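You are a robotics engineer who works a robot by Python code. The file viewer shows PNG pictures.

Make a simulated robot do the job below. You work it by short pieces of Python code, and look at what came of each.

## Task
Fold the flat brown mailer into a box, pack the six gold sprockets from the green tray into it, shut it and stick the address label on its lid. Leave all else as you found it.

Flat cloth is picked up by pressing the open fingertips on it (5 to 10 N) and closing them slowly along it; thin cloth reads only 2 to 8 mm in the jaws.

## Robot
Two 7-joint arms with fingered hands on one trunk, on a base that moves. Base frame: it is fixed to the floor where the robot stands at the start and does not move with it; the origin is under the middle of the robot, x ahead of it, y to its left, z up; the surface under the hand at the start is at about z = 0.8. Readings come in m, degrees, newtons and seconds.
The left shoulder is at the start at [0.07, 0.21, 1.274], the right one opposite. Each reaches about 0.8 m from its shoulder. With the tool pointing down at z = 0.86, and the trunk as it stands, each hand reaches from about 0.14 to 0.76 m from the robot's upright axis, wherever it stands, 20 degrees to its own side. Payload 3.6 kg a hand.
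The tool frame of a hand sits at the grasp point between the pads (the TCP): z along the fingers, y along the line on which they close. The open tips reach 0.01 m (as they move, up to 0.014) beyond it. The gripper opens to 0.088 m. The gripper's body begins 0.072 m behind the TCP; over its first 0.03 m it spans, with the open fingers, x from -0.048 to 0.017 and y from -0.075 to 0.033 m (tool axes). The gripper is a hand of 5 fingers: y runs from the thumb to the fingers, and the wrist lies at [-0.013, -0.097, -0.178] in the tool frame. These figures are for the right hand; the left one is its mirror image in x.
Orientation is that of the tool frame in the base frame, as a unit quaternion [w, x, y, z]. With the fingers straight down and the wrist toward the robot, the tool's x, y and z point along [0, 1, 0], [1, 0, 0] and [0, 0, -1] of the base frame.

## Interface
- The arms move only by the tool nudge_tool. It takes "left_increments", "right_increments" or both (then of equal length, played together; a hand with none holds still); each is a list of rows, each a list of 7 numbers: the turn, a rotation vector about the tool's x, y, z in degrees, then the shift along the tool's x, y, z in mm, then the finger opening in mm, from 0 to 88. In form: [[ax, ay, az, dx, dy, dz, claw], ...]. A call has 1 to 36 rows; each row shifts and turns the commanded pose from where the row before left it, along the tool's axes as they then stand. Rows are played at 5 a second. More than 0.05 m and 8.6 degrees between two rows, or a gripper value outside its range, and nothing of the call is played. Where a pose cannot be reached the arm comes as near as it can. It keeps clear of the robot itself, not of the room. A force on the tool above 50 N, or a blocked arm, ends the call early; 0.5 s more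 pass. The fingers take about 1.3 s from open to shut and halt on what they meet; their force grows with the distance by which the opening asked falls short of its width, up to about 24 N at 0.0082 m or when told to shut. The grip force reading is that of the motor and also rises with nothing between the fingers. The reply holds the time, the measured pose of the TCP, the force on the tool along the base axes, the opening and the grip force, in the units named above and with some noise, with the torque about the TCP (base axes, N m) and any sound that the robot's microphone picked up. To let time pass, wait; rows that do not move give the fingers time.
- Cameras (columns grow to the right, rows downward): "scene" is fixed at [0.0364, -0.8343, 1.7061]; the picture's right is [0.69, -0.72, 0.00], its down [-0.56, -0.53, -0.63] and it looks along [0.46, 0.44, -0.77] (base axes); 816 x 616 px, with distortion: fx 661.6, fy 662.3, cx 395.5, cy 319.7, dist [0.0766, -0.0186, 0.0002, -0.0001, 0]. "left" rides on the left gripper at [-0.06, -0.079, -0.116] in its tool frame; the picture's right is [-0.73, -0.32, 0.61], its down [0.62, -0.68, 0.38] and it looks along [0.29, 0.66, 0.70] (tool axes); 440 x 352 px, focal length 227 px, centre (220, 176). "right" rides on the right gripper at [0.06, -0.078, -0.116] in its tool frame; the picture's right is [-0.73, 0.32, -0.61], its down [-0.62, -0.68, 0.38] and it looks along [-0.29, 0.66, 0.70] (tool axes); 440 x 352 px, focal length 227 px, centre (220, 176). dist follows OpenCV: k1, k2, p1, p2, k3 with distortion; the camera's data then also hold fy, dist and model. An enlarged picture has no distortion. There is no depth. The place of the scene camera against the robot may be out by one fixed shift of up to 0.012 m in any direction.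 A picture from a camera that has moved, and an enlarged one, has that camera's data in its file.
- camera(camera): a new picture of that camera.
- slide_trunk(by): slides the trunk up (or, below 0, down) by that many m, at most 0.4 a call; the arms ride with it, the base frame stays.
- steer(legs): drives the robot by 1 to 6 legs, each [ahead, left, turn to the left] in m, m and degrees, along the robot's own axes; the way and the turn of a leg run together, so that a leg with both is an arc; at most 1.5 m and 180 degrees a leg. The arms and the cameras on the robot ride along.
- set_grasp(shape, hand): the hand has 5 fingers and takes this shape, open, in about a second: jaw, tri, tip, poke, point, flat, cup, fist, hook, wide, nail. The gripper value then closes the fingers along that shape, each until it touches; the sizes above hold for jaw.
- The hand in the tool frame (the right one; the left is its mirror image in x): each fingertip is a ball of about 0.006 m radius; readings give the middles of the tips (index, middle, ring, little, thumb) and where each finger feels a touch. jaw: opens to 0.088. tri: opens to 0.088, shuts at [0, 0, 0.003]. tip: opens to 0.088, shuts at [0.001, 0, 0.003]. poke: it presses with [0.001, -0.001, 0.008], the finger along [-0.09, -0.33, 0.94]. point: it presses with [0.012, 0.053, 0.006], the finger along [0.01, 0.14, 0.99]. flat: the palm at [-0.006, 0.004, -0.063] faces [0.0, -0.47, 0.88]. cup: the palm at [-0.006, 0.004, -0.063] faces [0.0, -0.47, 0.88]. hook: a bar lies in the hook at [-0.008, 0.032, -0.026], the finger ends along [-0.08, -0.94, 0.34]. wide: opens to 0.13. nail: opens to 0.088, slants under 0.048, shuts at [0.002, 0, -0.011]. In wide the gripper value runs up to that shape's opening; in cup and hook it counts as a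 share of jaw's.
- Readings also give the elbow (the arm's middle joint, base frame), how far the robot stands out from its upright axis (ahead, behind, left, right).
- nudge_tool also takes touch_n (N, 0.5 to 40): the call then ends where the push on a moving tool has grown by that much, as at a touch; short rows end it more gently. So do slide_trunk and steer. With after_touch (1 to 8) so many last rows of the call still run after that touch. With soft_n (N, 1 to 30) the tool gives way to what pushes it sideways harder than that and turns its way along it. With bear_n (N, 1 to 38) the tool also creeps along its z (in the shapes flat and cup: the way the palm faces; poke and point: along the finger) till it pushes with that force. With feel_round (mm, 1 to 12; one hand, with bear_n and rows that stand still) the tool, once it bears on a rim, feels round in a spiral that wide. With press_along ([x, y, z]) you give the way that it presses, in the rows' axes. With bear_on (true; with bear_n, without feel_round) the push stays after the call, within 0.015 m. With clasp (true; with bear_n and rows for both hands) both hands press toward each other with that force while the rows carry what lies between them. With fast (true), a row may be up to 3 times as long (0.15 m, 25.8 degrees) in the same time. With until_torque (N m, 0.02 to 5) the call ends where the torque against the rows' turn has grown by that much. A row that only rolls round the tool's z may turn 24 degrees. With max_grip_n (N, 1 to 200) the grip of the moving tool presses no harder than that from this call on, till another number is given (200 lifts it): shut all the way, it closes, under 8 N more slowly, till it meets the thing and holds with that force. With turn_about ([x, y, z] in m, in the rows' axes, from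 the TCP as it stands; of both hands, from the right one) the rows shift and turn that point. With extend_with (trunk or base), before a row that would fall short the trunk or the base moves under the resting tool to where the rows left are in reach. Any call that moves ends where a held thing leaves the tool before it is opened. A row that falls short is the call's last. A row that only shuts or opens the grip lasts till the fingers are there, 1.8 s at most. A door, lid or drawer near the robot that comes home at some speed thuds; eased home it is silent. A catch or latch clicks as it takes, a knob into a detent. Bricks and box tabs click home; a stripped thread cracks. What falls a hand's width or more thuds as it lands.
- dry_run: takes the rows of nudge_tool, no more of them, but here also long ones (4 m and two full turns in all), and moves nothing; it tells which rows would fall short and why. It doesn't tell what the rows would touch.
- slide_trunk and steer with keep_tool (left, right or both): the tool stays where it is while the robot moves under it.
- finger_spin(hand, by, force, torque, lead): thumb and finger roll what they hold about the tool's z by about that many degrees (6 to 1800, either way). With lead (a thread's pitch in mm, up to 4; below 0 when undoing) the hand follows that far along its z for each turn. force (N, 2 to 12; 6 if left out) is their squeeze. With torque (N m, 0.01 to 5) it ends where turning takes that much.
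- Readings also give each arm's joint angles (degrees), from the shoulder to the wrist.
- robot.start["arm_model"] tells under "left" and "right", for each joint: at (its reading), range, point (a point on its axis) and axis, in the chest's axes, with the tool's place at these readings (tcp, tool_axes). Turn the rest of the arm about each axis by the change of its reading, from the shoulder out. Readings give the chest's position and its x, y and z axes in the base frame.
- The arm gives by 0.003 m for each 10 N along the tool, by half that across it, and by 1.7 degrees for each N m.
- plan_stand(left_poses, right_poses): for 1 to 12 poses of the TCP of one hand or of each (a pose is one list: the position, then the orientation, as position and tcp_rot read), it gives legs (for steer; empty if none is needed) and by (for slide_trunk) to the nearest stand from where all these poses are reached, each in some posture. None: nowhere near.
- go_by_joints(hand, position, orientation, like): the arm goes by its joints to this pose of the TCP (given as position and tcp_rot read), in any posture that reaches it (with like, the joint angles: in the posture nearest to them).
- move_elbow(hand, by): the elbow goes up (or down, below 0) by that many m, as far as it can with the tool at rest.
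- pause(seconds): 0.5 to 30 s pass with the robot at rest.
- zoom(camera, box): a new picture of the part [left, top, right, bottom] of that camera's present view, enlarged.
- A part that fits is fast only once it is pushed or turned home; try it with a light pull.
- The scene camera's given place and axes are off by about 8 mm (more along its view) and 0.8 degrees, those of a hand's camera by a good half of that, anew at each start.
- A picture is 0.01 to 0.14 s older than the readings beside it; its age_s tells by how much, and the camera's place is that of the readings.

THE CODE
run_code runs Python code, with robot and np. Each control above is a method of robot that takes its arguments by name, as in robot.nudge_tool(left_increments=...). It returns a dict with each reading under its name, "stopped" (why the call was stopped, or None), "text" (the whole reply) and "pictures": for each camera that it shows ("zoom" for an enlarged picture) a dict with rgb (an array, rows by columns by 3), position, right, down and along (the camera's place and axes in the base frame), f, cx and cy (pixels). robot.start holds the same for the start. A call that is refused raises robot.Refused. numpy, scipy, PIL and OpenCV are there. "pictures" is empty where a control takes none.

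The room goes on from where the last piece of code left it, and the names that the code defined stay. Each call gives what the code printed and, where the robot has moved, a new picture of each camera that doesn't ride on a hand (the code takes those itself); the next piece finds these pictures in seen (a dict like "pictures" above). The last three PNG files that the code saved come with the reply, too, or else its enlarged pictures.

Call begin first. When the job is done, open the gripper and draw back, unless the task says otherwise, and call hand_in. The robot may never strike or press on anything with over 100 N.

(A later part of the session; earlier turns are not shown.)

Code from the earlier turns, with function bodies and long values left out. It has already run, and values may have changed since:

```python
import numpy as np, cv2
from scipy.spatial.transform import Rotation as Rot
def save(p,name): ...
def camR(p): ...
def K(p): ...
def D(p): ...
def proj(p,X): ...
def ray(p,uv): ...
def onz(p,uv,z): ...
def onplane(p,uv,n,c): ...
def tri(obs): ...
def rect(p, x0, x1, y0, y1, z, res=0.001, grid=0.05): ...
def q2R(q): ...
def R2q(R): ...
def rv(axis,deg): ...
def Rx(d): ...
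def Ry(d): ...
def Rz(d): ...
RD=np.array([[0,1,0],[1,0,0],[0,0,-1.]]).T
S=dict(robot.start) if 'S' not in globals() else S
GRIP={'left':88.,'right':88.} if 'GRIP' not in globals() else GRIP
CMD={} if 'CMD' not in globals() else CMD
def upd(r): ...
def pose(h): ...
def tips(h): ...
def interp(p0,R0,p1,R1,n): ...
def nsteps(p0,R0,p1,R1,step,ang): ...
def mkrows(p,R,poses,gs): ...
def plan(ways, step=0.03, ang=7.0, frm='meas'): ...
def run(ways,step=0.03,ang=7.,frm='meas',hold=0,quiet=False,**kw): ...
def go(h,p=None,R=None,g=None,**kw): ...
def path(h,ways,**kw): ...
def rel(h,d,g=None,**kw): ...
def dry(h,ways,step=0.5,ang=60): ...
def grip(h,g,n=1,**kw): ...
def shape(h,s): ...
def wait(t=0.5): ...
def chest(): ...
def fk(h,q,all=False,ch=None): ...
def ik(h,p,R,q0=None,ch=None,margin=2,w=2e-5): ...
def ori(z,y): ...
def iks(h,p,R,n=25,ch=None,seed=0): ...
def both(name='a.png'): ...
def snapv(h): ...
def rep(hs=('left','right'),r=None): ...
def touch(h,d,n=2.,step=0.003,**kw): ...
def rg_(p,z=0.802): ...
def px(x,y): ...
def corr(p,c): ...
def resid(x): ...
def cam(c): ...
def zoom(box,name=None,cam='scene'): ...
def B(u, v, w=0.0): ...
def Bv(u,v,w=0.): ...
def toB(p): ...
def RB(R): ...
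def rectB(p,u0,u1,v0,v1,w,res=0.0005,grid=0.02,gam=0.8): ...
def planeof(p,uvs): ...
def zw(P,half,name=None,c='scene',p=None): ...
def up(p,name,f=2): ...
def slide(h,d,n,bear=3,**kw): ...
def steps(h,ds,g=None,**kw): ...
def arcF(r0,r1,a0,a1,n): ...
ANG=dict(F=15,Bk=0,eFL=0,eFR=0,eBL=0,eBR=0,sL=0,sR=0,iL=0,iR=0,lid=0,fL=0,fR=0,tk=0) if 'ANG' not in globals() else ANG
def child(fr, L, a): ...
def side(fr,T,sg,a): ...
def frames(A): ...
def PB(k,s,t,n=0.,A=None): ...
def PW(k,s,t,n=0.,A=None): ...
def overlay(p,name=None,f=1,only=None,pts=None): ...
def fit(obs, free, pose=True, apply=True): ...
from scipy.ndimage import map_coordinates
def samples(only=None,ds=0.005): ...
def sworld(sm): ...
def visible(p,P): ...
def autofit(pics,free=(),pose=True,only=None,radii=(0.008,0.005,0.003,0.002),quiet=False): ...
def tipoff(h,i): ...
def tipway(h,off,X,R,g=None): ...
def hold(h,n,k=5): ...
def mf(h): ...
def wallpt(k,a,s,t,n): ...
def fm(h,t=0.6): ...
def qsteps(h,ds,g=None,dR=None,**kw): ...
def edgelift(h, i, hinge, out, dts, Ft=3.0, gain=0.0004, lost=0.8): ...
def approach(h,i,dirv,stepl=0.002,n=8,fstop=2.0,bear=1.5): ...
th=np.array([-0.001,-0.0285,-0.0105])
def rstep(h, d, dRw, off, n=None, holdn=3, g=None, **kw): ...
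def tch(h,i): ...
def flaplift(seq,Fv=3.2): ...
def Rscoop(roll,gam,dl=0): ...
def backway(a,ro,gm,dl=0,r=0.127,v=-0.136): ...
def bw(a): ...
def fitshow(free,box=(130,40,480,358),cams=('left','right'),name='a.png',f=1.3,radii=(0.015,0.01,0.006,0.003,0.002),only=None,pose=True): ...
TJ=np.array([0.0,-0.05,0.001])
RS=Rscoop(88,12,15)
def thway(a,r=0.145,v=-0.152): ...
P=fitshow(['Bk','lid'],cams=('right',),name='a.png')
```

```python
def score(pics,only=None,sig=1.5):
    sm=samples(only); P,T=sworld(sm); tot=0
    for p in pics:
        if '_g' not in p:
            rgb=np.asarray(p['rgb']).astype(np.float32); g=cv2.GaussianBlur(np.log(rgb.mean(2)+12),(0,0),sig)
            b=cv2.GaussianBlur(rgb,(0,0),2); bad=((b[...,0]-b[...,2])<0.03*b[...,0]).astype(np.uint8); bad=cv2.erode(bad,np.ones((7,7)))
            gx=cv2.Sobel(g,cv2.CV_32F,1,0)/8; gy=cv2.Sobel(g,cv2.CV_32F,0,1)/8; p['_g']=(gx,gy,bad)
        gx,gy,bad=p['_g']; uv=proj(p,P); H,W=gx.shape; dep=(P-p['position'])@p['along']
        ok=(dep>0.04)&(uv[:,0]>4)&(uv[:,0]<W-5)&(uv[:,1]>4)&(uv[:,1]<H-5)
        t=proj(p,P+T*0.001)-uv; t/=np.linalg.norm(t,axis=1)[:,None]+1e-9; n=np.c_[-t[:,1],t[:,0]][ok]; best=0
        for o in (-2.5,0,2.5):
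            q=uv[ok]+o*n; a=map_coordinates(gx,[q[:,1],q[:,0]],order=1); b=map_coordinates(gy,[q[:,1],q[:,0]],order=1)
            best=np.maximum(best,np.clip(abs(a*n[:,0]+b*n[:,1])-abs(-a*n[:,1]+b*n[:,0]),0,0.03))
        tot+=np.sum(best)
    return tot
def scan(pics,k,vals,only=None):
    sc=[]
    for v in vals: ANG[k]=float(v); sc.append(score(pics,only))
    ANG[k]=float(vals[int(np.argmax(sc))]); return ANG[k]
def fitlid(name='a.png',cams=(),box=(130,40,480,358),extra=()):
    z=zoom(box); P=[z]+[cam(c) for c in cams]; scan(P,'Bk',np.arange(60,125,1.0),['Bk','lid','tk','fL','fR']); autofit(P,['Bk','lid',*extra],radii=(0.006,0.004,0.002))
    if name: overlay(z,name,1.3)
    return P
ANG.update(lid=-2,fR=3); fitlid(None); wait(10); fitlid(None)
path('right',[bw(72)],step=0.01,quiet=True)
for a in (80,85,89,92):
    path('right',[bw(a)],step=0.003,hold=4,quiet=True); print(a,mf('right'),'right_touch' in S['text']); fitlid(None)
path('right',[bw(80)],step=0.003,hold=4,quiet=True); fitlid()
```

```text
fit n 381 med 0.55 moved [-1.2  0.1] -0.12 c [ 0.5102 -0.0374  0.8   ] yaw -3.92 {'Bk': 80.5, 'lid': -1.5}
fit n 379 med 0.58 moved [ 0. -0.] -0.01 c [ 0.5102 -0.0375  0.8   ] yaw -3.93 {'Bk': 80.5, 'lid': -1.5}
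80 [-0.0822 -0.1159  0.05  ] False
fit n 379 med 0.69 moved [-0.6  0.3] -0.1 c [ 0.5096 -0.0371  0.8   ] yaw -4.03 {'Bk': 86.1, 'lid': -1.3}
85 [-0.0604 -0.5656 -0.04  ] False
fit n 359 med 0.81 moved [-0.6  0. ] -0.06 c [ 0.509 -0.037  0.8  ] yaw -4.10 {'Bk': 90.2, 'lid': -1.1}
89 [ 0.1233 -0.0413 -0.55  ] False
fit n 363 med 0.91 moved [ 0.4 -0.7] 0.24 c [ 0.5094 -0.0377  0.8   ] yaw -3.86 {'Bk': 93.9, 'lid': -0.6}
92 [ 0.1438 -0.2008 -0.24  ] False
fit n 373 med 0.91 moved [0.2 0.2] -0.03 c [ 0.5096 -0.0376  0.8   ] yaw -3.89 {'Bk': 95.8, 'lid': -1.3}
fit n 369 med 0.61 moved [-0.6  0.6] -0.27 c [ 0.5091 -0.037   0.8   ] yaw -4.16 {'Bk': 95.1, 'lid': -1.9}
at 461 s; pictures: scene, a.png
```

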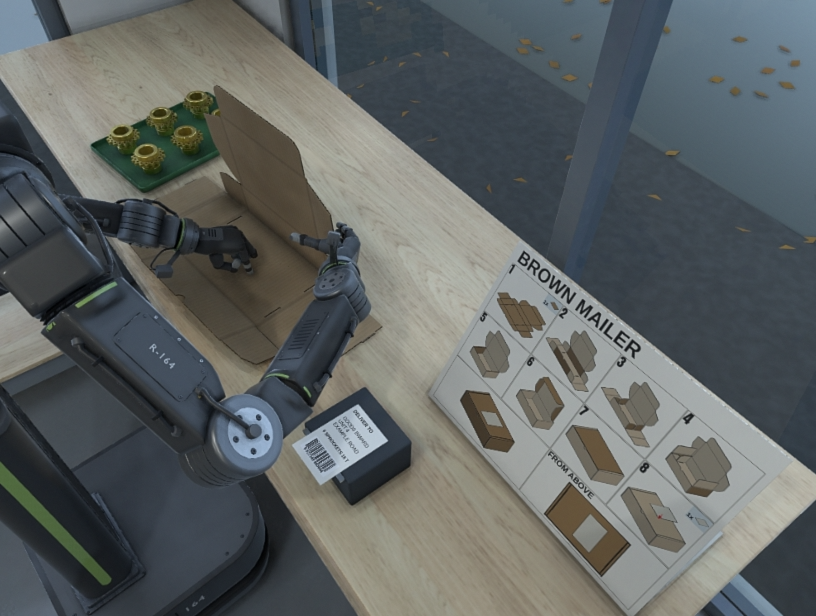

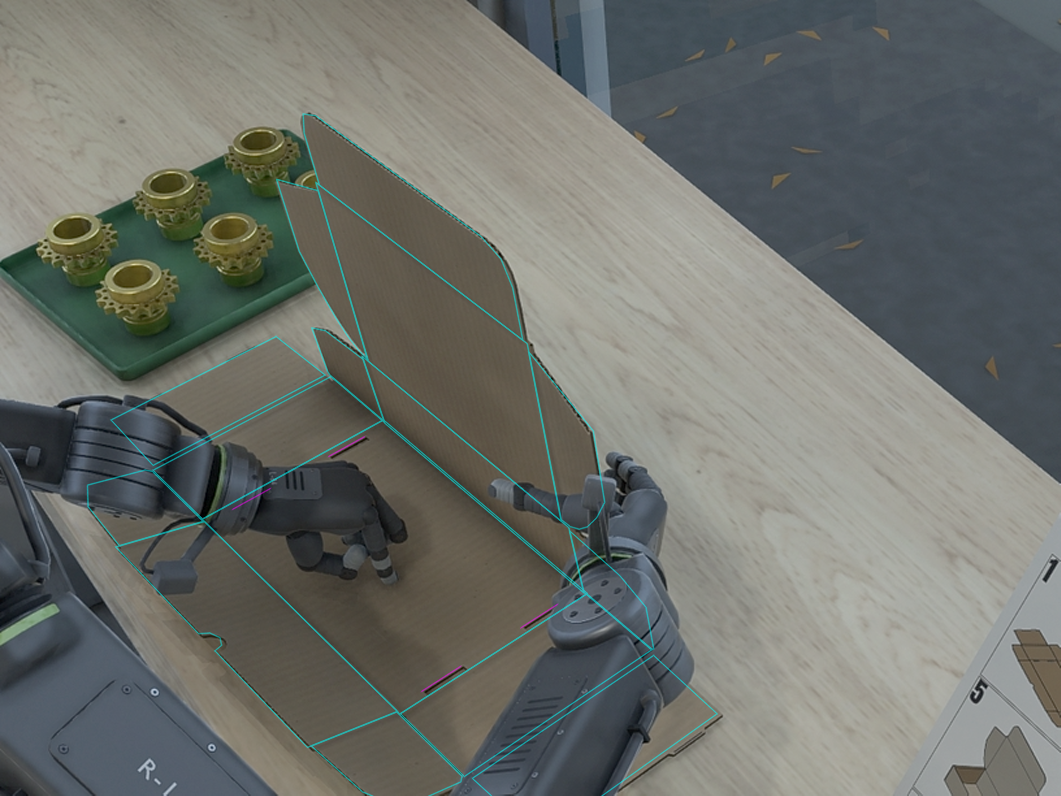

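```python
path('right',[thway(108)],step=0.01,quiet=True)
path('right',[thway(a) for a in (100,95,92)],step=0.003,hold=2,quiet=True)
path('right',[thway(102)],step=0.005,quiet=True)
p,R=pose('right'); path('right',[(p+Bv(-0.02,-0.075,0.02),R),(B(-0.03,-0.27,0.19),RB(Rz(40)@RD))],quiet=True)
P=fitlid(cams=('right',),extra=('fR','fL','F')); overlay(P[1],'b.png',2)
```

```text
fit n 646 med 0.65 moved [ 1.7 -2.9] 0.28 c [ 0.5106 -0.04    0.8   ] yaw -3.89 {'Bk': 85.3, 'lid': 0.6, 'fR': 6.9, 'fL': 4.3, 'F': 13.4}
at 472 s; pictures: scene, a.png, b.png
```

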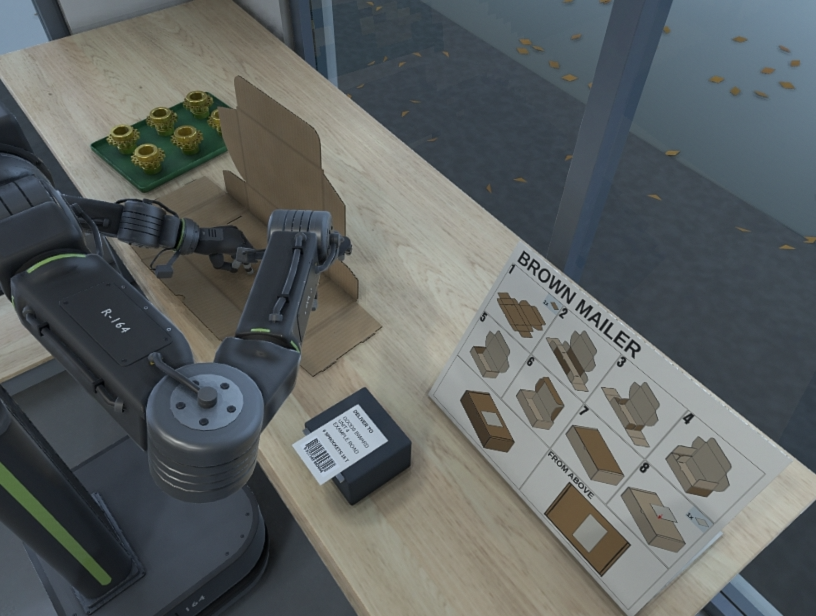

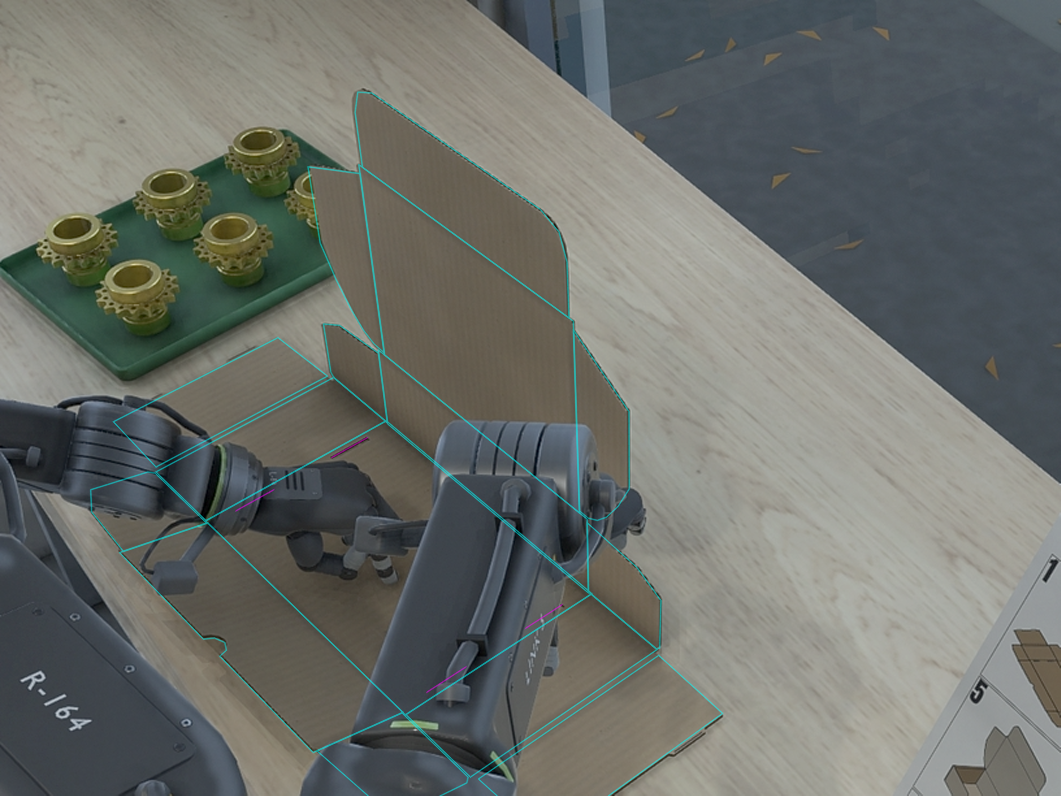

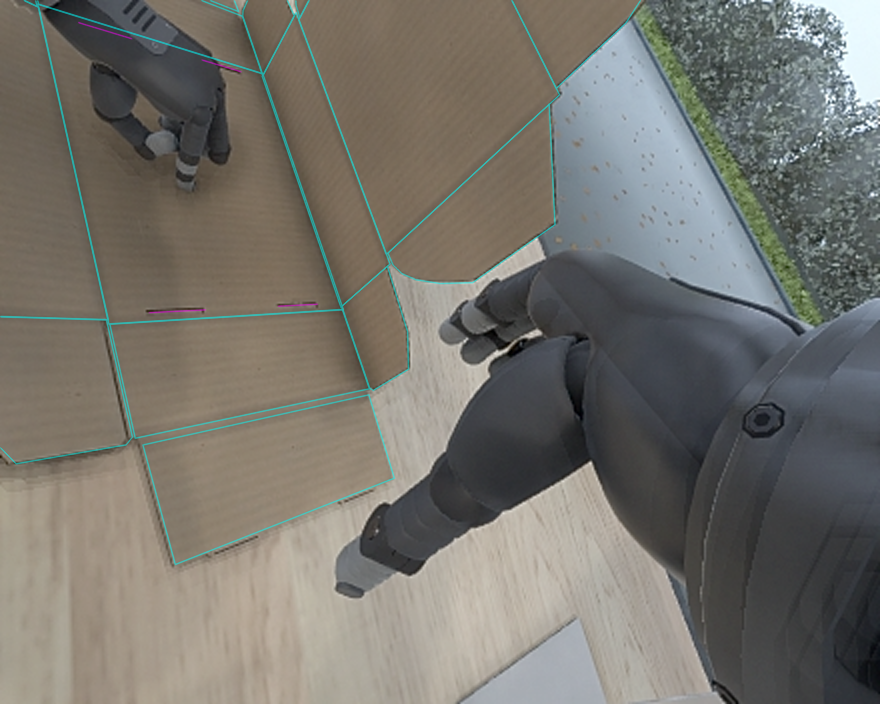

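```python
rel('left',(0,0,0.07),quiet=True); go('right',B(-0.10,-0.22,0.15),RB(Rz(25)@RD),quiet=True)
upd(robot.slide_trunk(by=0.06)); print(S['chest position'])
RL=RB(Rz(-80)@Ry(-19)@RD); pkL=tipoff('left',0)
path('left',[tipway('left',pkL,B(0.0,0.06,0.10),RL),tipway('left',pkL,B(0.022,0.035,0.025),RL)],quiet=True)
touch('left',(0,0,-0.03),3,step=0.002,quiet=True); hold('left',18,8); print(toB(tips('left'))[0])
shape('right','nail'); RR=RB(Ry(-13)@Rz(10)@RD)
path('right',[tipway('right',th,B(-0.18,-0.06,0.08),RR,46),tipway('right',th,B(-0.174,-0.04,0.016),RR,46)],hold=1)
P=fitlid(cams=('right',),extra=('F',),name=None); overlay(P[1],'b.png',2)
```

```text
[0.1118, -0.004, 1.2974]
L p [ 0.5362 -0.0043  0.8106] F [-3.1, 4.1, 19.6] op 0.0002 gf 0.1 J [ 37  39 -81  84 118 -22 -81]
   stop: None | left_mean force: [-2.14, 1.87, 16.58] ; left_touch: [[-0.0039, 0.0016, 0.0075], -, -, -, -] ; right_mean force: [-0.13, 0.04, 0.02]
[0.0214 0.0384 0.0077]
R p [ 0.4278 -0.2757  1.0275] F [0.0, -0.1, -0.5] op 0.0808 gf 0.0 J [ -3  89 -20 143  51 -43  30]
   stop: None | left_touch: [[-0.0028, 0.0072, 0.0085], -, -, -, -] ; right hand out of reach, approached as far as the arm can: row 1 (row 1: joint 4 at its end (1 is at the shoulder); short by 0.026 m and 3.0 degrees)
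    right off target by [ 0.0637 -0.2115  0.2155] 25.2 deg
fit n 632 med 0.78 moved [ 0.6 -3.5] 0.35 c [ 0.5109 -0.0435  0.8   ] yaw -3.53 {'Bk': 84.8, 'lid': 1.2, 'F': 15.0}
at 486 s; pictures: scene, b.png
```

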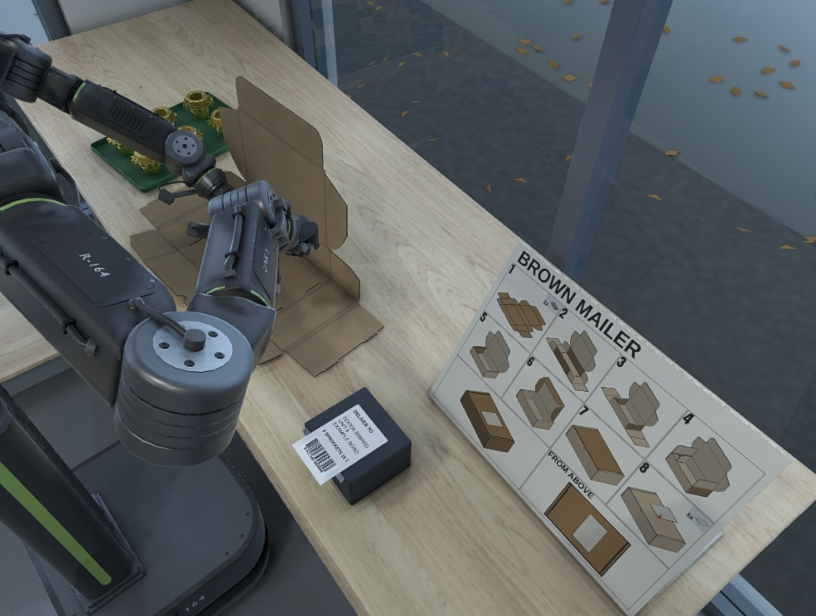

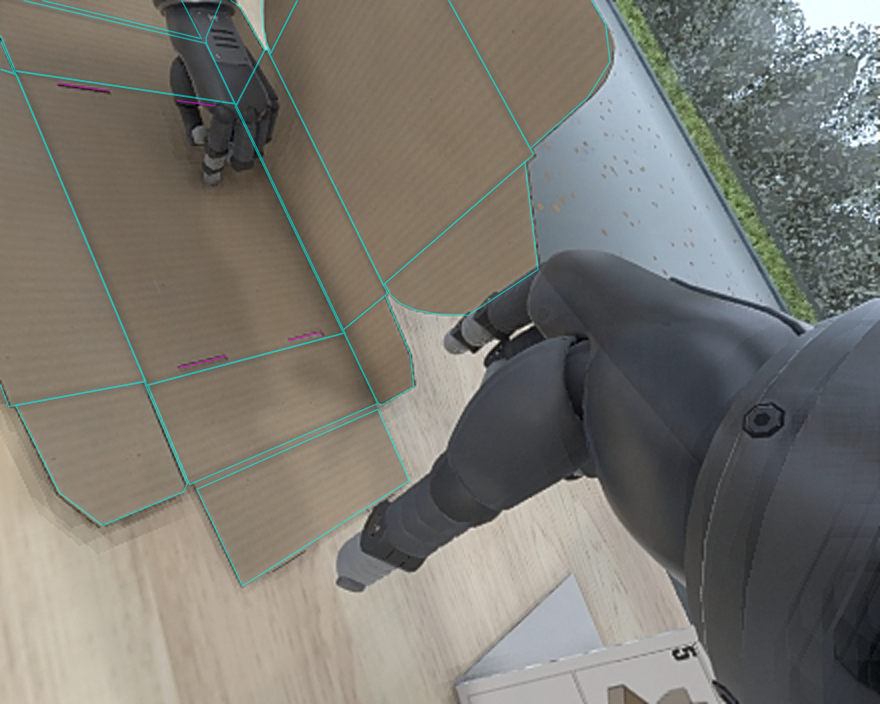

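```python
def run(ways,step=0.03,ang=7.,frm='meas',hold=0,quiet=False,**kw):
    rows,P,G=plan(ways,step,ang,frm); hs=list(rows)
    for h in hs:
        rows[h]+=[[0,0,0,0,0,0,float(G[h][-1])]]*hold; P[h]+=[P[h][-1]]*hold; G[h]+=[G[h][-1]]*hold
    n=len(rows[hs[0]]); bad=False
    for i in range(0,n,36):
        r=upd(robot.nudge_tool(**{h+'_increments':rows[h][i:i+36] for h in hs},**kw))
        j=min(i+36,n)-1; bad='out of reach' in r['text']
        for h in hs: GRIP[h]=G[h][j]; CMD[h]=P[h][j]
        if r['stopped'] or bad or 'bear_n' in kw or 'soft_n' in kw:
            for h in hs: CMD[h]=pose(h)
        if r['stopped'] or bad: break
    r['bad']=bad
    if not quiet or bad or (r['stopped'] and 'touch_n' not in kw) or 'sound' in r['text'] or 'heard' in r['text']:
        rep(hs)
        for h in hs:
            p,R=pose(h); e=np.linalg.norm(p-P[h][-1][0]); a=np.degrees(np.linalg.norm(Rot.from_matrix(R.T@P[h][-1][1]).as_rotvec()))
            if e>0.003 or a>1.5: print('   ',h,'off target by',np.round(p-P[h][-1][0],4),round(a,1),'deg')
    if bad and STRICT: raise RuntimeError('fell short')
    return r
STRICT=True
RR=RB(Ry(-13)@Rz(10)@RD)
w=[(B(-0.06,-0.22,0.13),RB(Rz(25)@RD),46),(B(-0.10,-0.12,0.07),RB(Rz(15)@RD),46),tipway('right',th,B(-0.178,-0.05,0.045),RR,46),tipway('right',th,B(-0.174,-0.04,0.016),RR,46)]
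dry('right',w,0.05,10); path('right',w,hold=1)
P=fitlid(cams=('right',),extra=('F',),name=None); overlay(P[1],'b.png',2)
```

```text
every row is in reach
right fingertips at the last pose, as now bent (base frame): [[0.411, -0.062, 0.82], [0.354, -0.077, 0.851], [0.351, -0.09, 0.857], [0.35, -0.1, 0.862], [0.318, -0.074, 0.799]]
R p [ 0.3646 -0.0675  0.8106] F [0.0, 0.0, 1.3] op 0.0468 gf 0.0 J [-26  21 -48 116 -47 -50  56]
   stop: None | left_touch: [[-0.0023, 0.0058, 0.0086], -, -, -, -]
fit n 619 med 0.55 moved [-0.2  1. ] -0.01 c [ 0.5108 -0.0425  0.8   ] yaw -3.54 {'Bk': 84.5, 'lid': 1.5, 'F': 16.9}
at 489 s; pictures: scene, b.png
```

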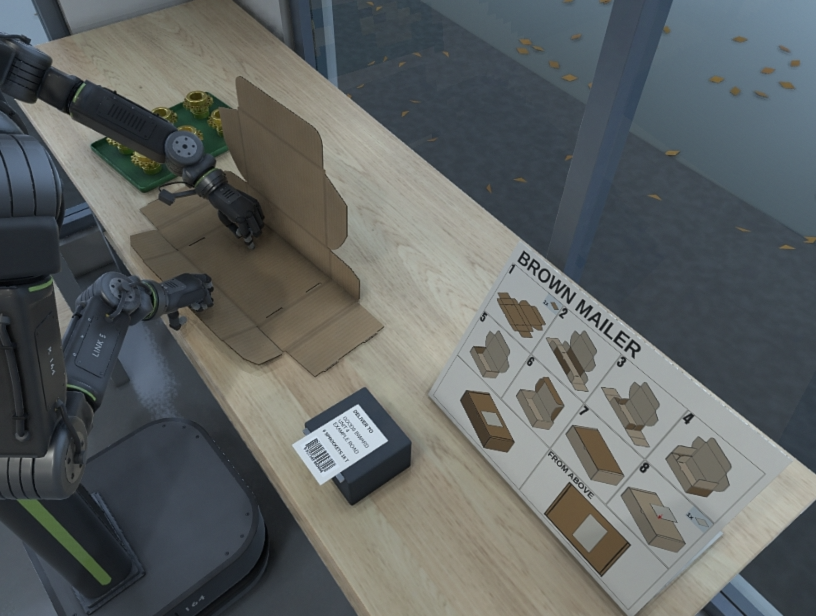

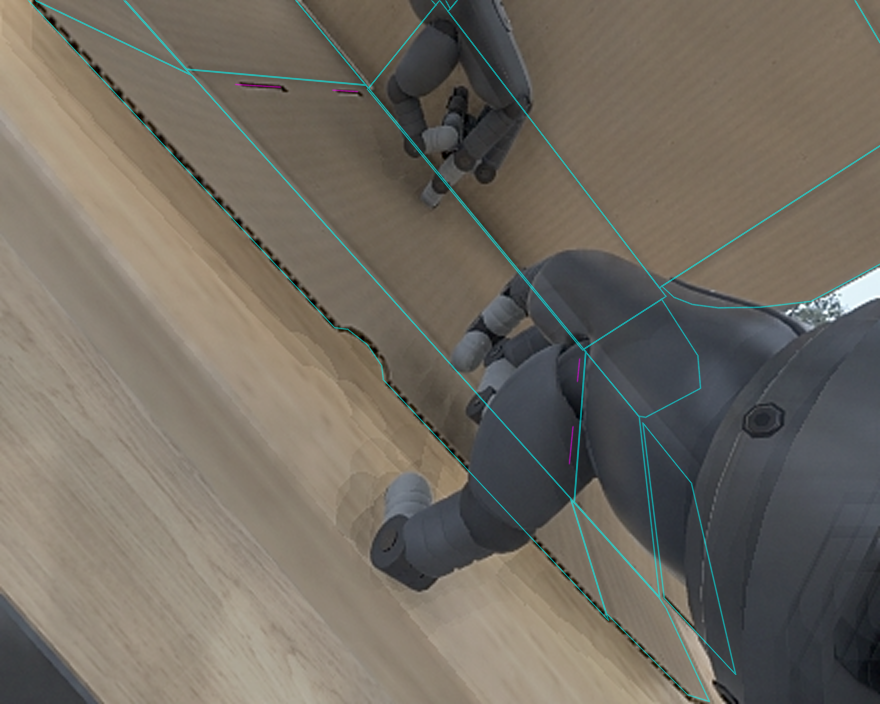

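```python
th=np.array([0.0005,-0.0295,-0.011])
path('right',[tipway('right',th,B(-0.171,-0.04,0.009),RR),tipway('right',th,B(-0.146,-0.04,0.009),RR)],step=0.006,quiet=True)
fw=lambda a,s=0.059: tipway('right',th,wallpt('F',a,s,-0.04,-0.007),RR)
path('right',[fw(a) for a in np.linspace(18,90,16)],hold=3); print(mf('right'))
path('right',[fw(a) for a in np.linspace(94,127,9)],hold=4,frm='cmd'); print(mf('right'),toB(tips('right'))[[0,4]])
ANG['F']=125; P=fitlid(extra=('F',),name='a.png')
path('right',[fw(a,0.061) for a in np.linspace(122,78,12)],hold=3,frm='cmd'); print(mf('right'))
z=zoom([130,120,420,340]); pr=cam('right'); scan([z,pr],'F',np.arange(70,115,1.0),['F','eFL','eFR']); autofit([z,pr],['F','Bk'],radii=(0.006,0.004,0.002)); overlay(z,'b.png',1.3)
```

```text
R p [ 0.4455 -0.0756  0.8546] F [-4.1, -0.7, -2.0] op 0.046 gf 0.1 J [-13  19 -46 119 -30 -58  44]
   stop: None | left_mean force: [0.66, 0.99, 17.33] ; left_touch: [[-0.003, 0.0065, 0.0094], -, -, -, -] ; right_mean force: [-4.58, -1.16, -2.42] ; right_touch: [-, -, -, -, [-0.0022, -0.026, -0.0075]]
[-4.4995 -1.4409 -2.42  ]
R p [ 0.4832 -0.0769  0.8497] F [-4.7, -0.5, 1.2] op 0.0464 gf 0.1 J [ -7  17 -45 114 -26 -57  42]
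   stop: None | left_mean force: [1.35, 0.0, 16.98] ; left_touch: [[-0.0023, 0.0062, 0.01], -, -, -, -] ; right_mean force: [-5.27, 0.58, 0.91] ; right_touch: [-, -, -, -, [-0.0026, -0.0247, -0.0039]]
[-5.2958  0.2531  0.91  ] [[-0.0001 -0.0304  0.0668]
 [-0.057  -0.0418  0.0541]]
fit n 453 med 0.54 moved [ 0.5 -0.8] 0.36 c [ 0.5112 -0.0433  0.8   ] yaw -3.18 {'Bk': 83.4, 'lid': 2.5, 'F': 128.9}
R p [ 0.4351 -0.0751  0.8539] F [0.1, -0.1, -0.8] op 0.0469 gf 0.1 J [-15  20 -47 120 -32 -58  44]
   stop: None | left_mean force: [0.26, -0.23, 18.03] ; left_touch: [[-0.0029, 0.0064, 0.0083], -, -, -, -] ; right_mean force: [-0.37, 0.01, -0.28]
[-0.37   -0.0106 -0.28  ]
fit n 560 med 0.74 moved [ 1.5 -0.5] 0.15 c [ 0.5127 -0.0439  0.8   ] yaw -3.04 {'F': 88.8, 'Bk': 83.9}
at 502 s; pictures: scene, a.png, b.png
```

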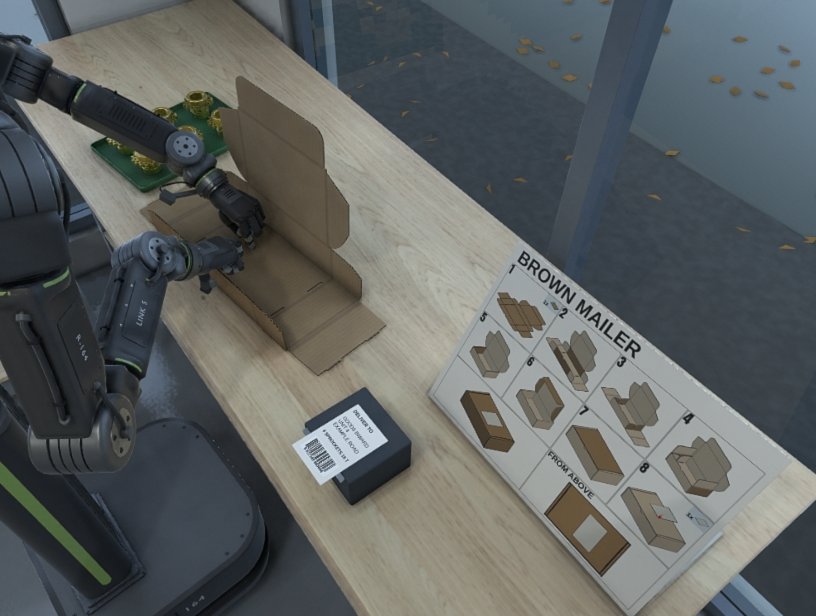

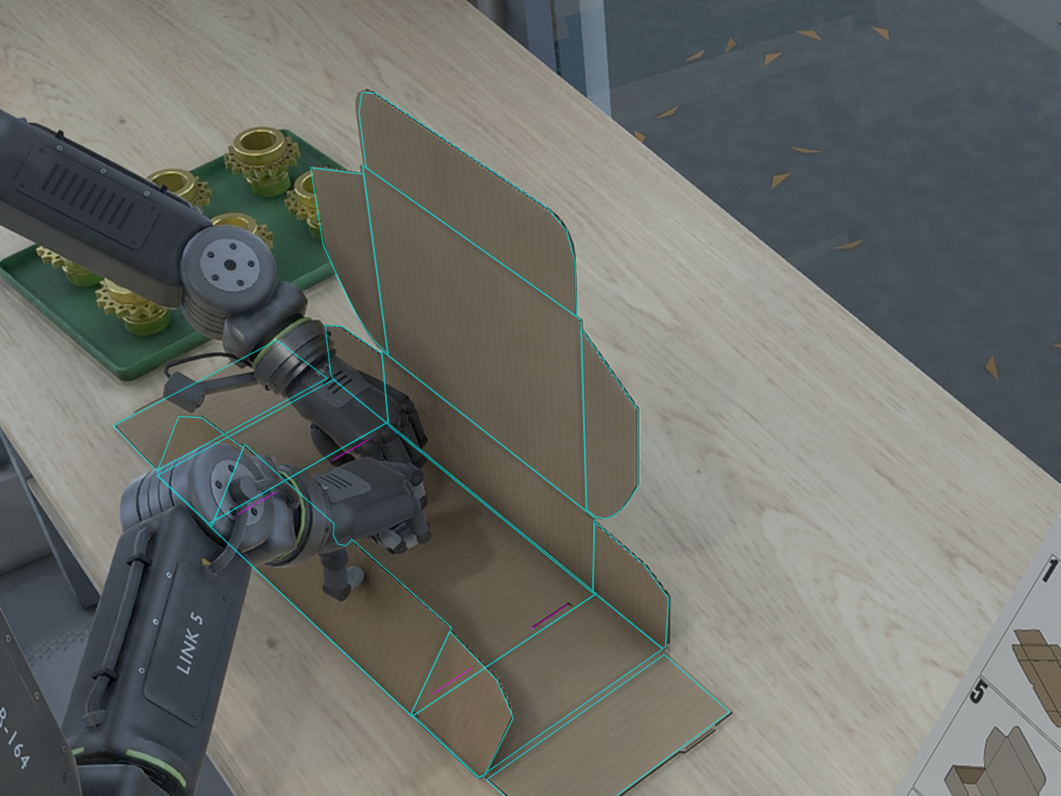

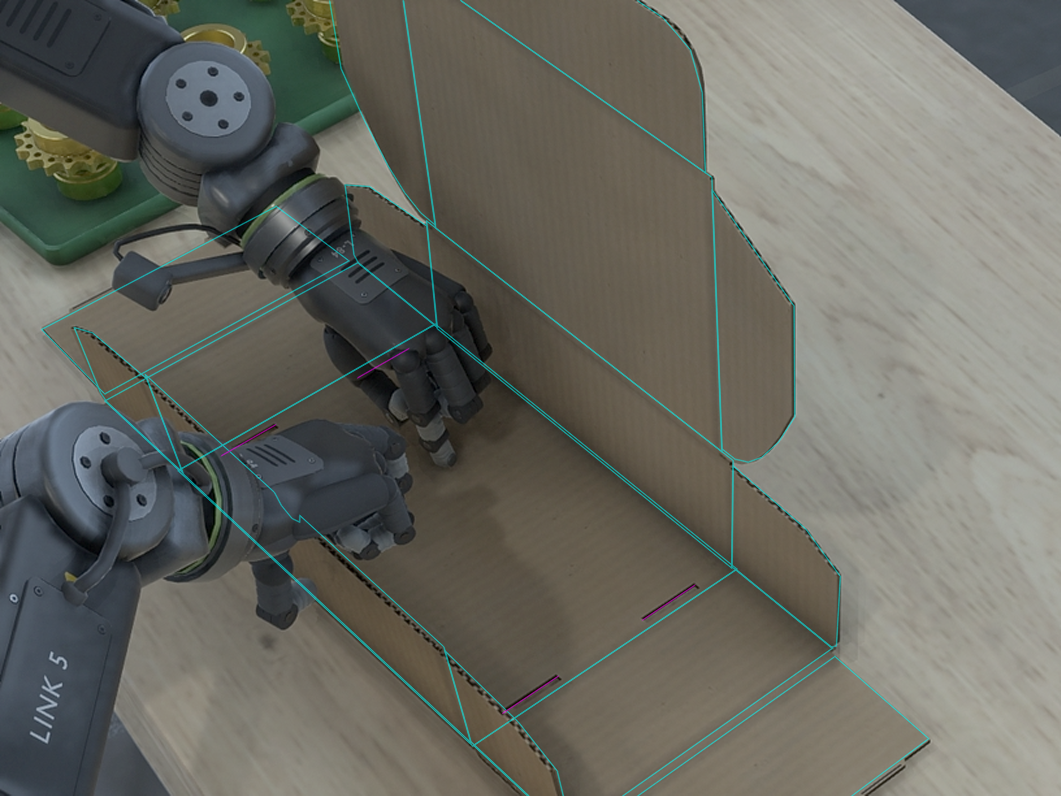

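```python
path('right',[fw(a) for a in np.linspace(88,132,12)],hold=4); print(mf('right'))
path('right',[fw(a,0.061) for a in np.linspace(127,84,10)],hold=1,frm='cmd',quiet=True)
rel('right',(0,0,0.04),quiet=True)
go('right',B(-0.07,-0.17,0.12),RB(Rz(30)@RD),quiet=True)
z=zoom([130,120,420,400]); pr=cam('right'); scan([z,pr],'F',np.arange(70,115,1.0),['F','eFL','eFR']); autofit([z,pr],['F','Bk','lid','eFR','eBR'],radii=(0.006,0.004,0.002)); overlay(z,'b.png',1.3); overlay(pr,'a.png',2)
```

```text
R p [ 0.49   -0.0785  0.8476] F [-5.4, 0.3, 1.5] op 0.0462 gf 0.1 J [ -7  17 -45 113 -26 -57  41]
   stop: None | left_mean force: [1.31, -0.13, 17.17] ; left_touch: [[-0.0023, 0.0057, 0.0083], -, -, -, -] ; right_mean force: [-5.11, 0.18, 1.45] ; right_touch: [-, -, -, -, [-0.0032, -0.0257, -0.0037]]
[-5.1124 -0.0909  1.45  ]
fit n 664 med 0.51 moved [-1.2  0.1] -0.0 c [ 0.5114 -0.0438  0.8   ] yaw -3.04 {'F': 96.5, 'Bk': 84.1, 'lid': 1.5, 'eFR': -0.5, 'eBR': -1.7}
at 511 s; pictures: scene, b.png, a.png
```

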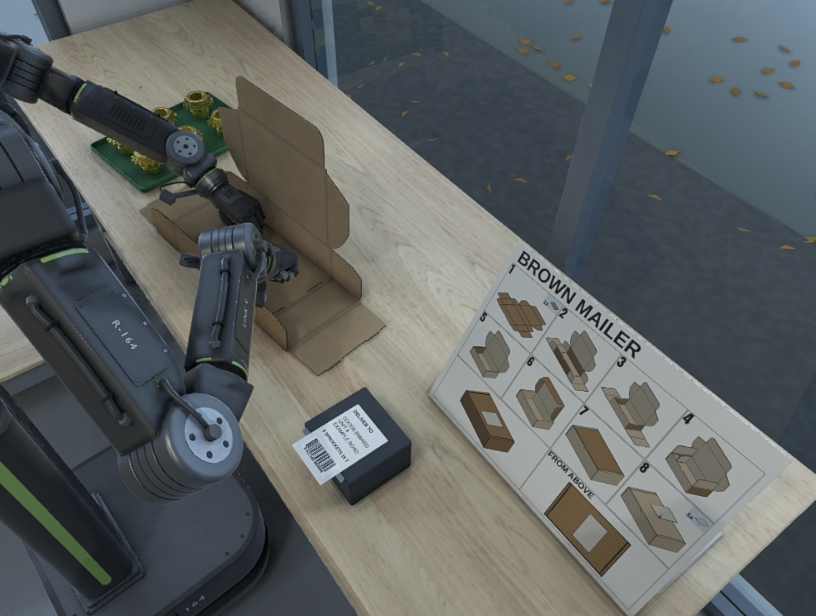

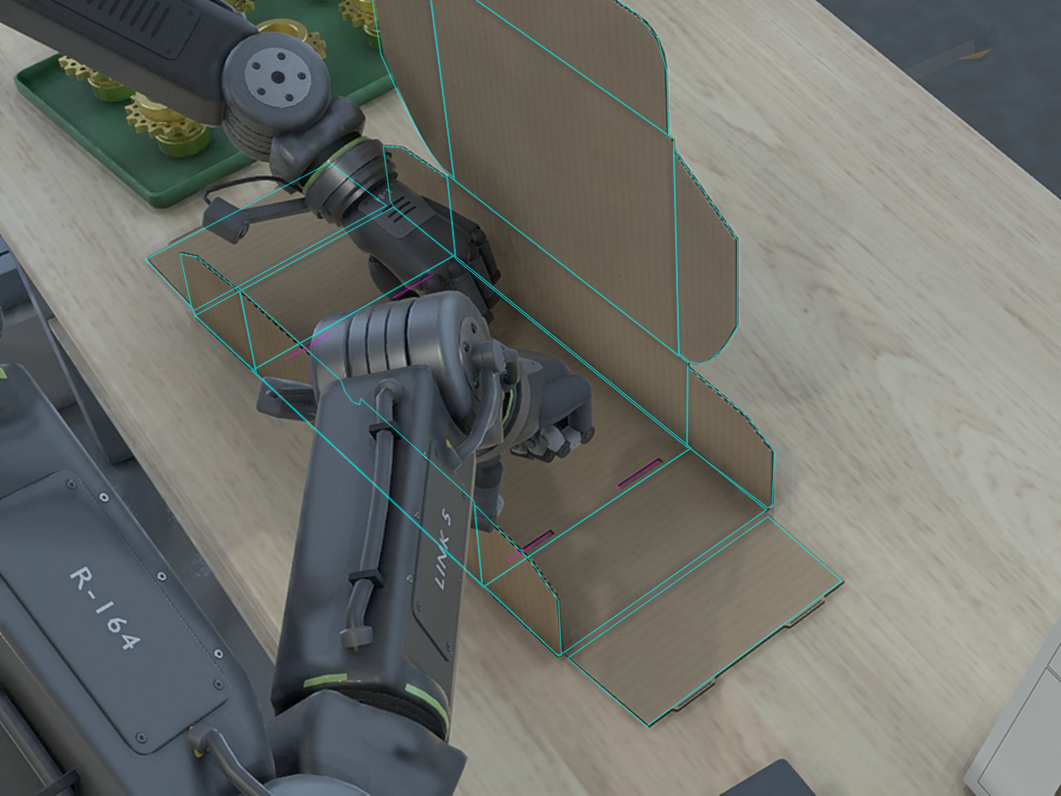

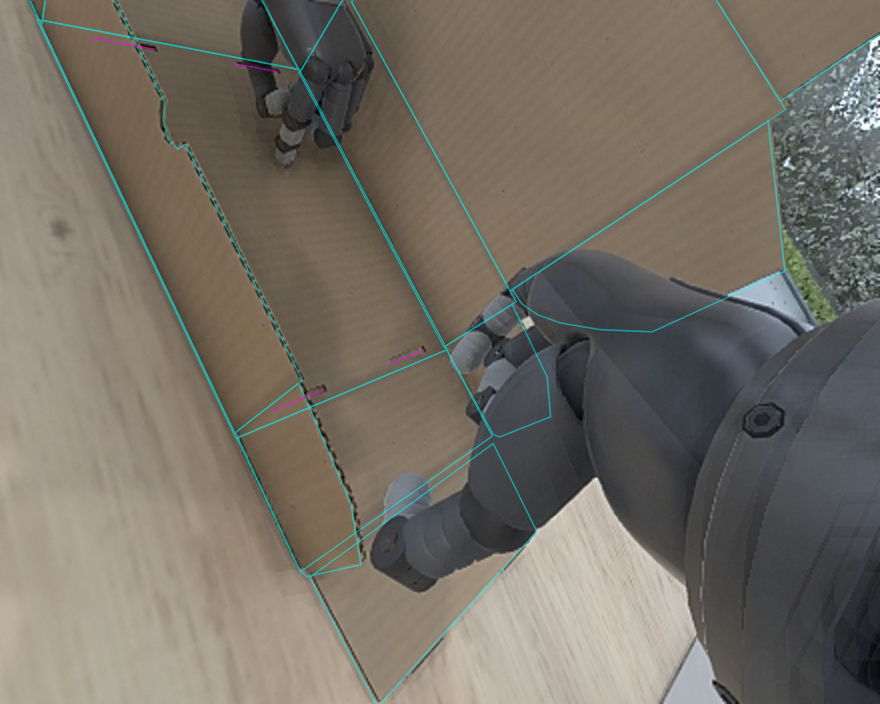

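```python
def earway(h,k,e,psi,r=0.06,w=0.038,off=0.0075,pit=0):
    sg=1 if k[2]=='L' else -1; fb=-1 if k[1]=='F' else 1
    d=np.array([-fb*np.sin(np.radians(e)),sg*np.cos(np.radians(e)),0]); n=np.array([fb*np.cos(np.radians(e)),sg*np.sin(np.radians(e)),0])
    X=np.array([fb*0.085,sg*0.129,w])+d*r+n*off
    return tipway(h,PT[h],B(*X),RB(Rz(-sg*psi)@Ry(-pit)@RD))
shape('right','point'); PT={'right':tipoff('right',0)}; PT['left']=PT['right']*[-1,1,1]; print(PT, S['right_fingertips'])
psiF=lambda e: np.interp(e,[0,130],[12,85])
w0=earway('right','eFR',-12,12,w=0.085); w1=earway('right','eFR',-12,12)
ww=[earway('right','eFR',e,psiF(e)) for e in np.arange(-5,131,7.5)]
dry('right',[w0,w1]+ww[::2],0.1,25)
```

```text
{'right': array([ 0.0119,  0.0556, -0.0028]), 'left': array([-0.0119,  0.0556, -0.0028])} [[0.0119, 0.0556, -0.0028], [-0.0075, -0.0056, -0.0426], [-0.0209, -0.0077, -0.05], [-0.0319, -0.0086, -0.0517], [0.0157, 0.0275, -0.0226]]
every row is in reach
right fingertips at the last pose, as now bent (base frame): [[0.473, -0.139, 0.837], [0.484, -0.204, 0.878], [0.496, -0.207, 0.886], [0.507, -0.209, 0.888], [0.465, -0.166, 0.858]]
at 512 s; pictures: scene
```

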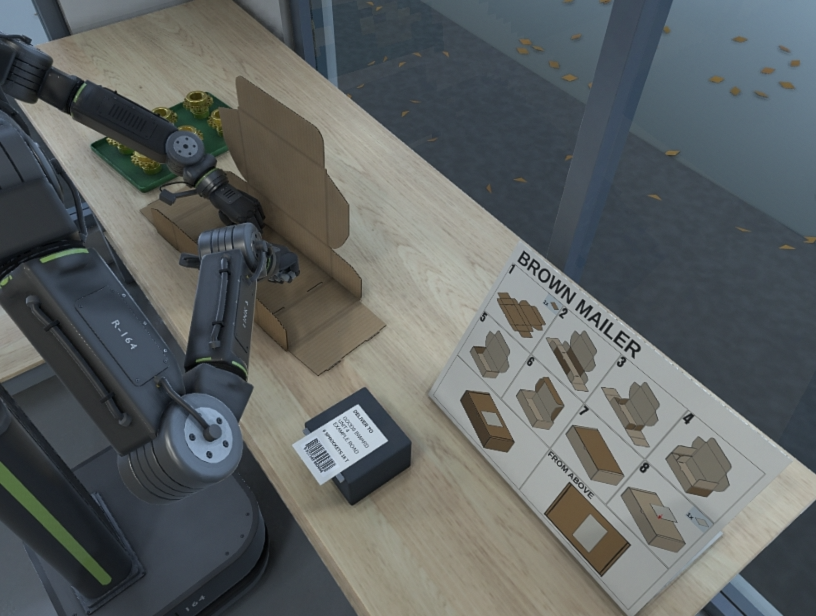

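```python
path('right',[w0,w1],quiet=True)
path('right',ww[:7],hold=3,frm='cmd',step=0.008); print(mf('right'))
path('right',ww[7:13],hold=3,frm='cmd',step=0.008); print(mf('right'))
path('right',ww[13:],hold=3,frm='cmd',step=0.008); print(mf('right'))
ANG.update(F=90,eFR=128); overlay(cam('right'),'a.png',2)
path('right',[earway('right','eFR',e,psiF(e)) for e in (120,110,100,90,80,70)]+[earway('right','eFR',66,50,w=0.10)],frm='cmd',step=0.012,hold=1,quiet=True)
z=zoom([130,120,420,400]); pr=cam('right'); scan([z,pr],'eFR',np.arange(60,125,2.0),['eFR']); autofit([z,pr],['F','Bk','eFR'],radii=(0.006,0.004,0.002)); overlay(z,'b.png',1.3); overlay(pr,'c.png',2)
```

```text
R p [ 0.4097 -0.2618  0.8356] F [-0.3, 0.1, -0.5] op 0.0805 gf 0.1 J [ -7  64 -42 120  27 -32  19]
   stop: None | left_mean force: [1.79, 1.79, 17.98] ; left_touch: [[-0.0027, 0.0063, 0.0092], -, -, -, -] ; right_mean force: [-0.76, -0.63, -0.2] ; right_touch: [[0.0086, 0.0586, -0.0035], -, -, -, -]
[-0.7255 -0.6694 -0.2   ]
R p [ 0.458  -0.2361  0.8346] F [0.0, -0.8, 0.0] op 0.0805 gf 0.0 J [ 21  60 -61 108  67 -34 -29]
   stop: None | left_mean force: [1.75, 1.51, 18.25] ; left_touch: [[-0.0029, 0.0062, 0.0083], -, -, -, -] ; right_mean force: [-0.15, -0.89, -0.24] ; right_touch: [[0.0152, 0.0568, -0.0034], -, -, -, -]
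[-0.1026 -0.8967 -0.24  ]
R p [ 0.4773 -0.1942  0.8354] F [0.1, -0.5, 0.5] op 0.0001 gf 0.0 J [ 32  50 -66  99  84 -48 -59]
   stop: None | left_mean force: [1.49, 1.1, 18.4] ; left_touch: [[-0.0033, 0.0057, 0.0095], -, -, -, -] ; right_mean force: [0.17, -1.02, -0.11] ; right_touch: [[0.0162, 0.0568, -0.002], -, -, -, -]
[ 0.2238 -1.0096 -0.11  ]
fit n 662 med 0.56 moved [ 1.2 -1.7] 0.6 c [ 0.5125 -0.0456  0.8   ] yaw -2.44 {'F': 90.2, 'Bk': 84.2, 'eFR': 89.1}
at 528 s; pictures: scene, a.png, b.png, c.png
```

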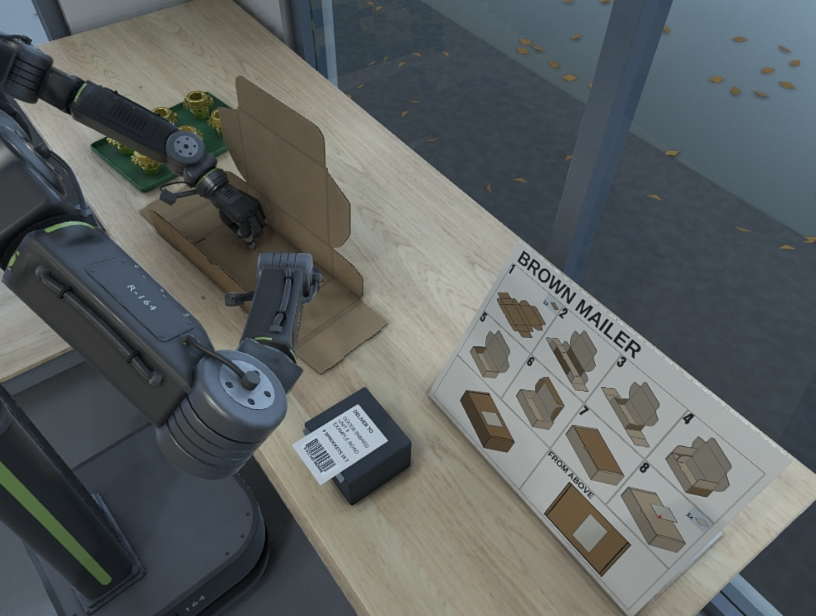

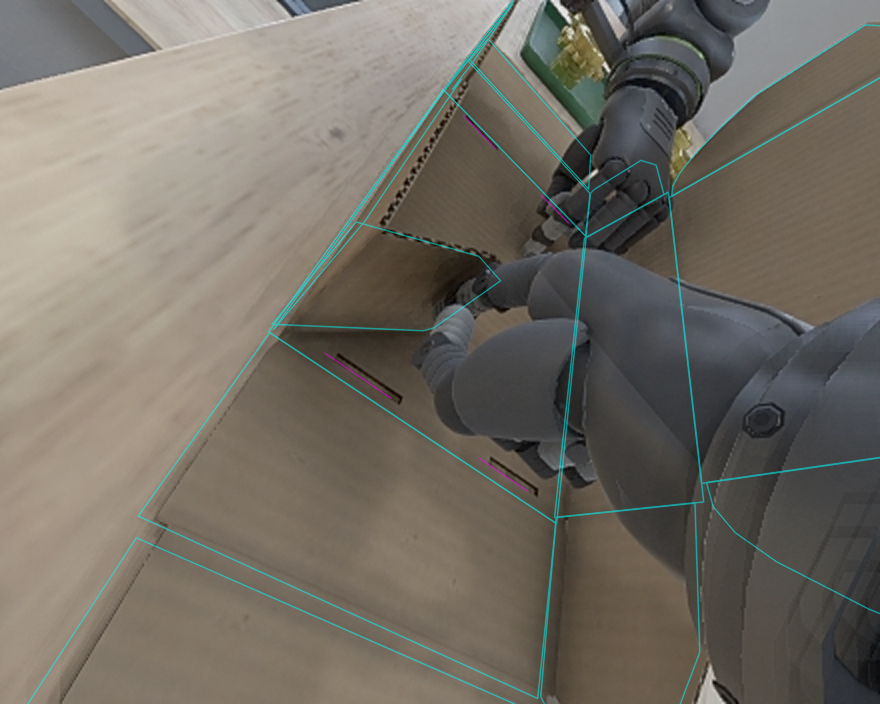

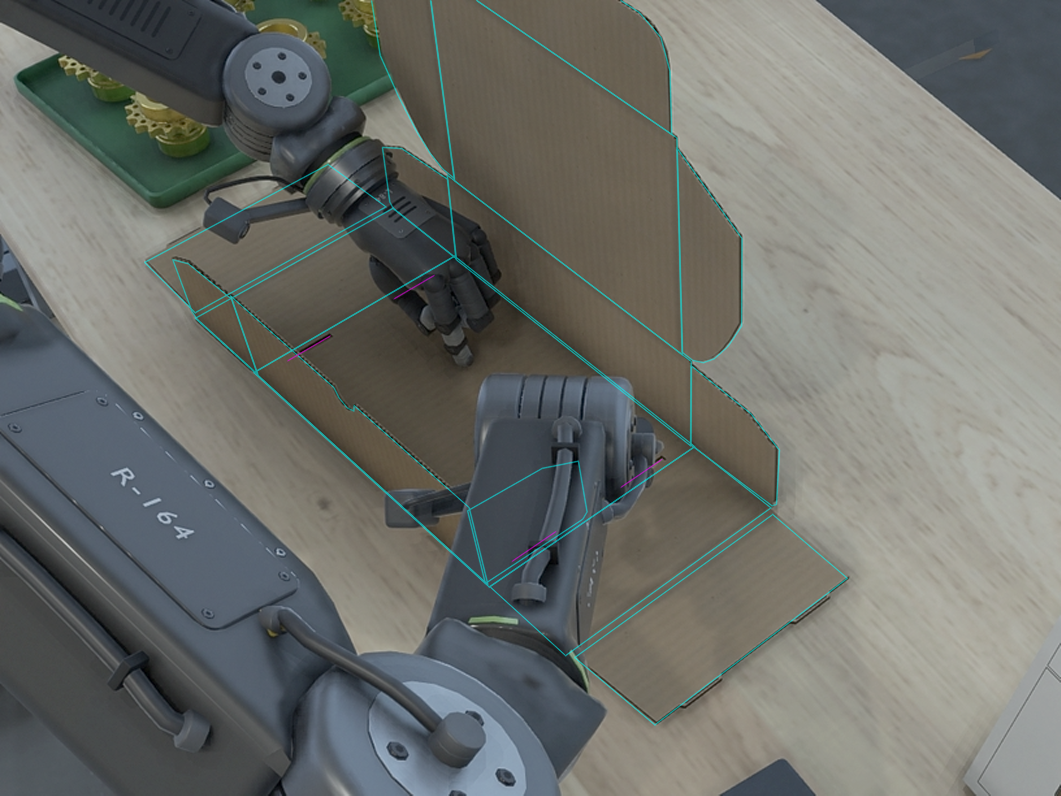

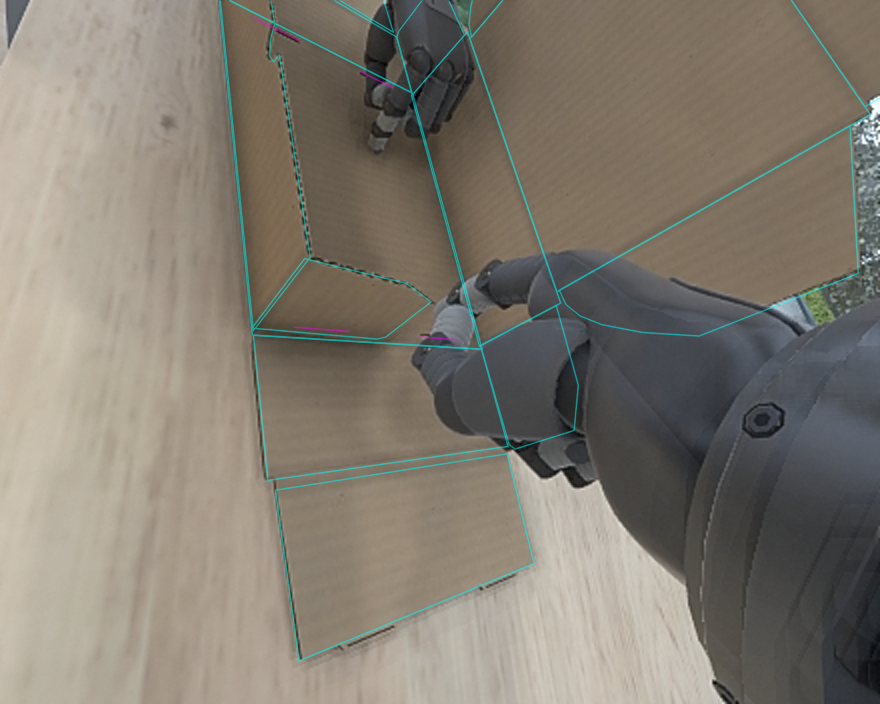

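```python
path('right',[earway('right','eFR',72,55)]+[earway('right','eFR',e,psiF(e)) for e in (85,100,112,124,132,138)],step=0.01,hold=2,quiet=True)
path('right',[earway('right','eFR',e,psiF(e)) for e in (125,110,95,80,70)],frm='cmd',step=0.012,quiet=True)
psiB=lambda e: np.interp(e,[0,50,135],[88,88,60])
R88=RB(Rz(88)@RD)
pre=[tipway('right',PT['right'],B(0.0,-0.215,0.08),RB(Rz(70)@RD)),tipway('right',PT['right'],B(0.108,-0.21,0.08),R88),tipway('right',PT['right'],B(0.108,-0.195,0.04),R88)]
wb=[earway('right','eBR',e,psiB(e),r=0.062,w=0.04) for e in np.arange(-8,137,8)]
dry('right',pre+wb[::2],0.1,25)
```

```text
every row is in reach
right fingertips at the last pose, as now bent (base frame): [[0.543, -0.14, 0.837], [0.528, -0.199, 0.885], [0.538, -0.208, 0.89], [0.546, -0.213, 0.893], [0.525, -0.16, 0.86]]
at 535 s; pictures: scene
```

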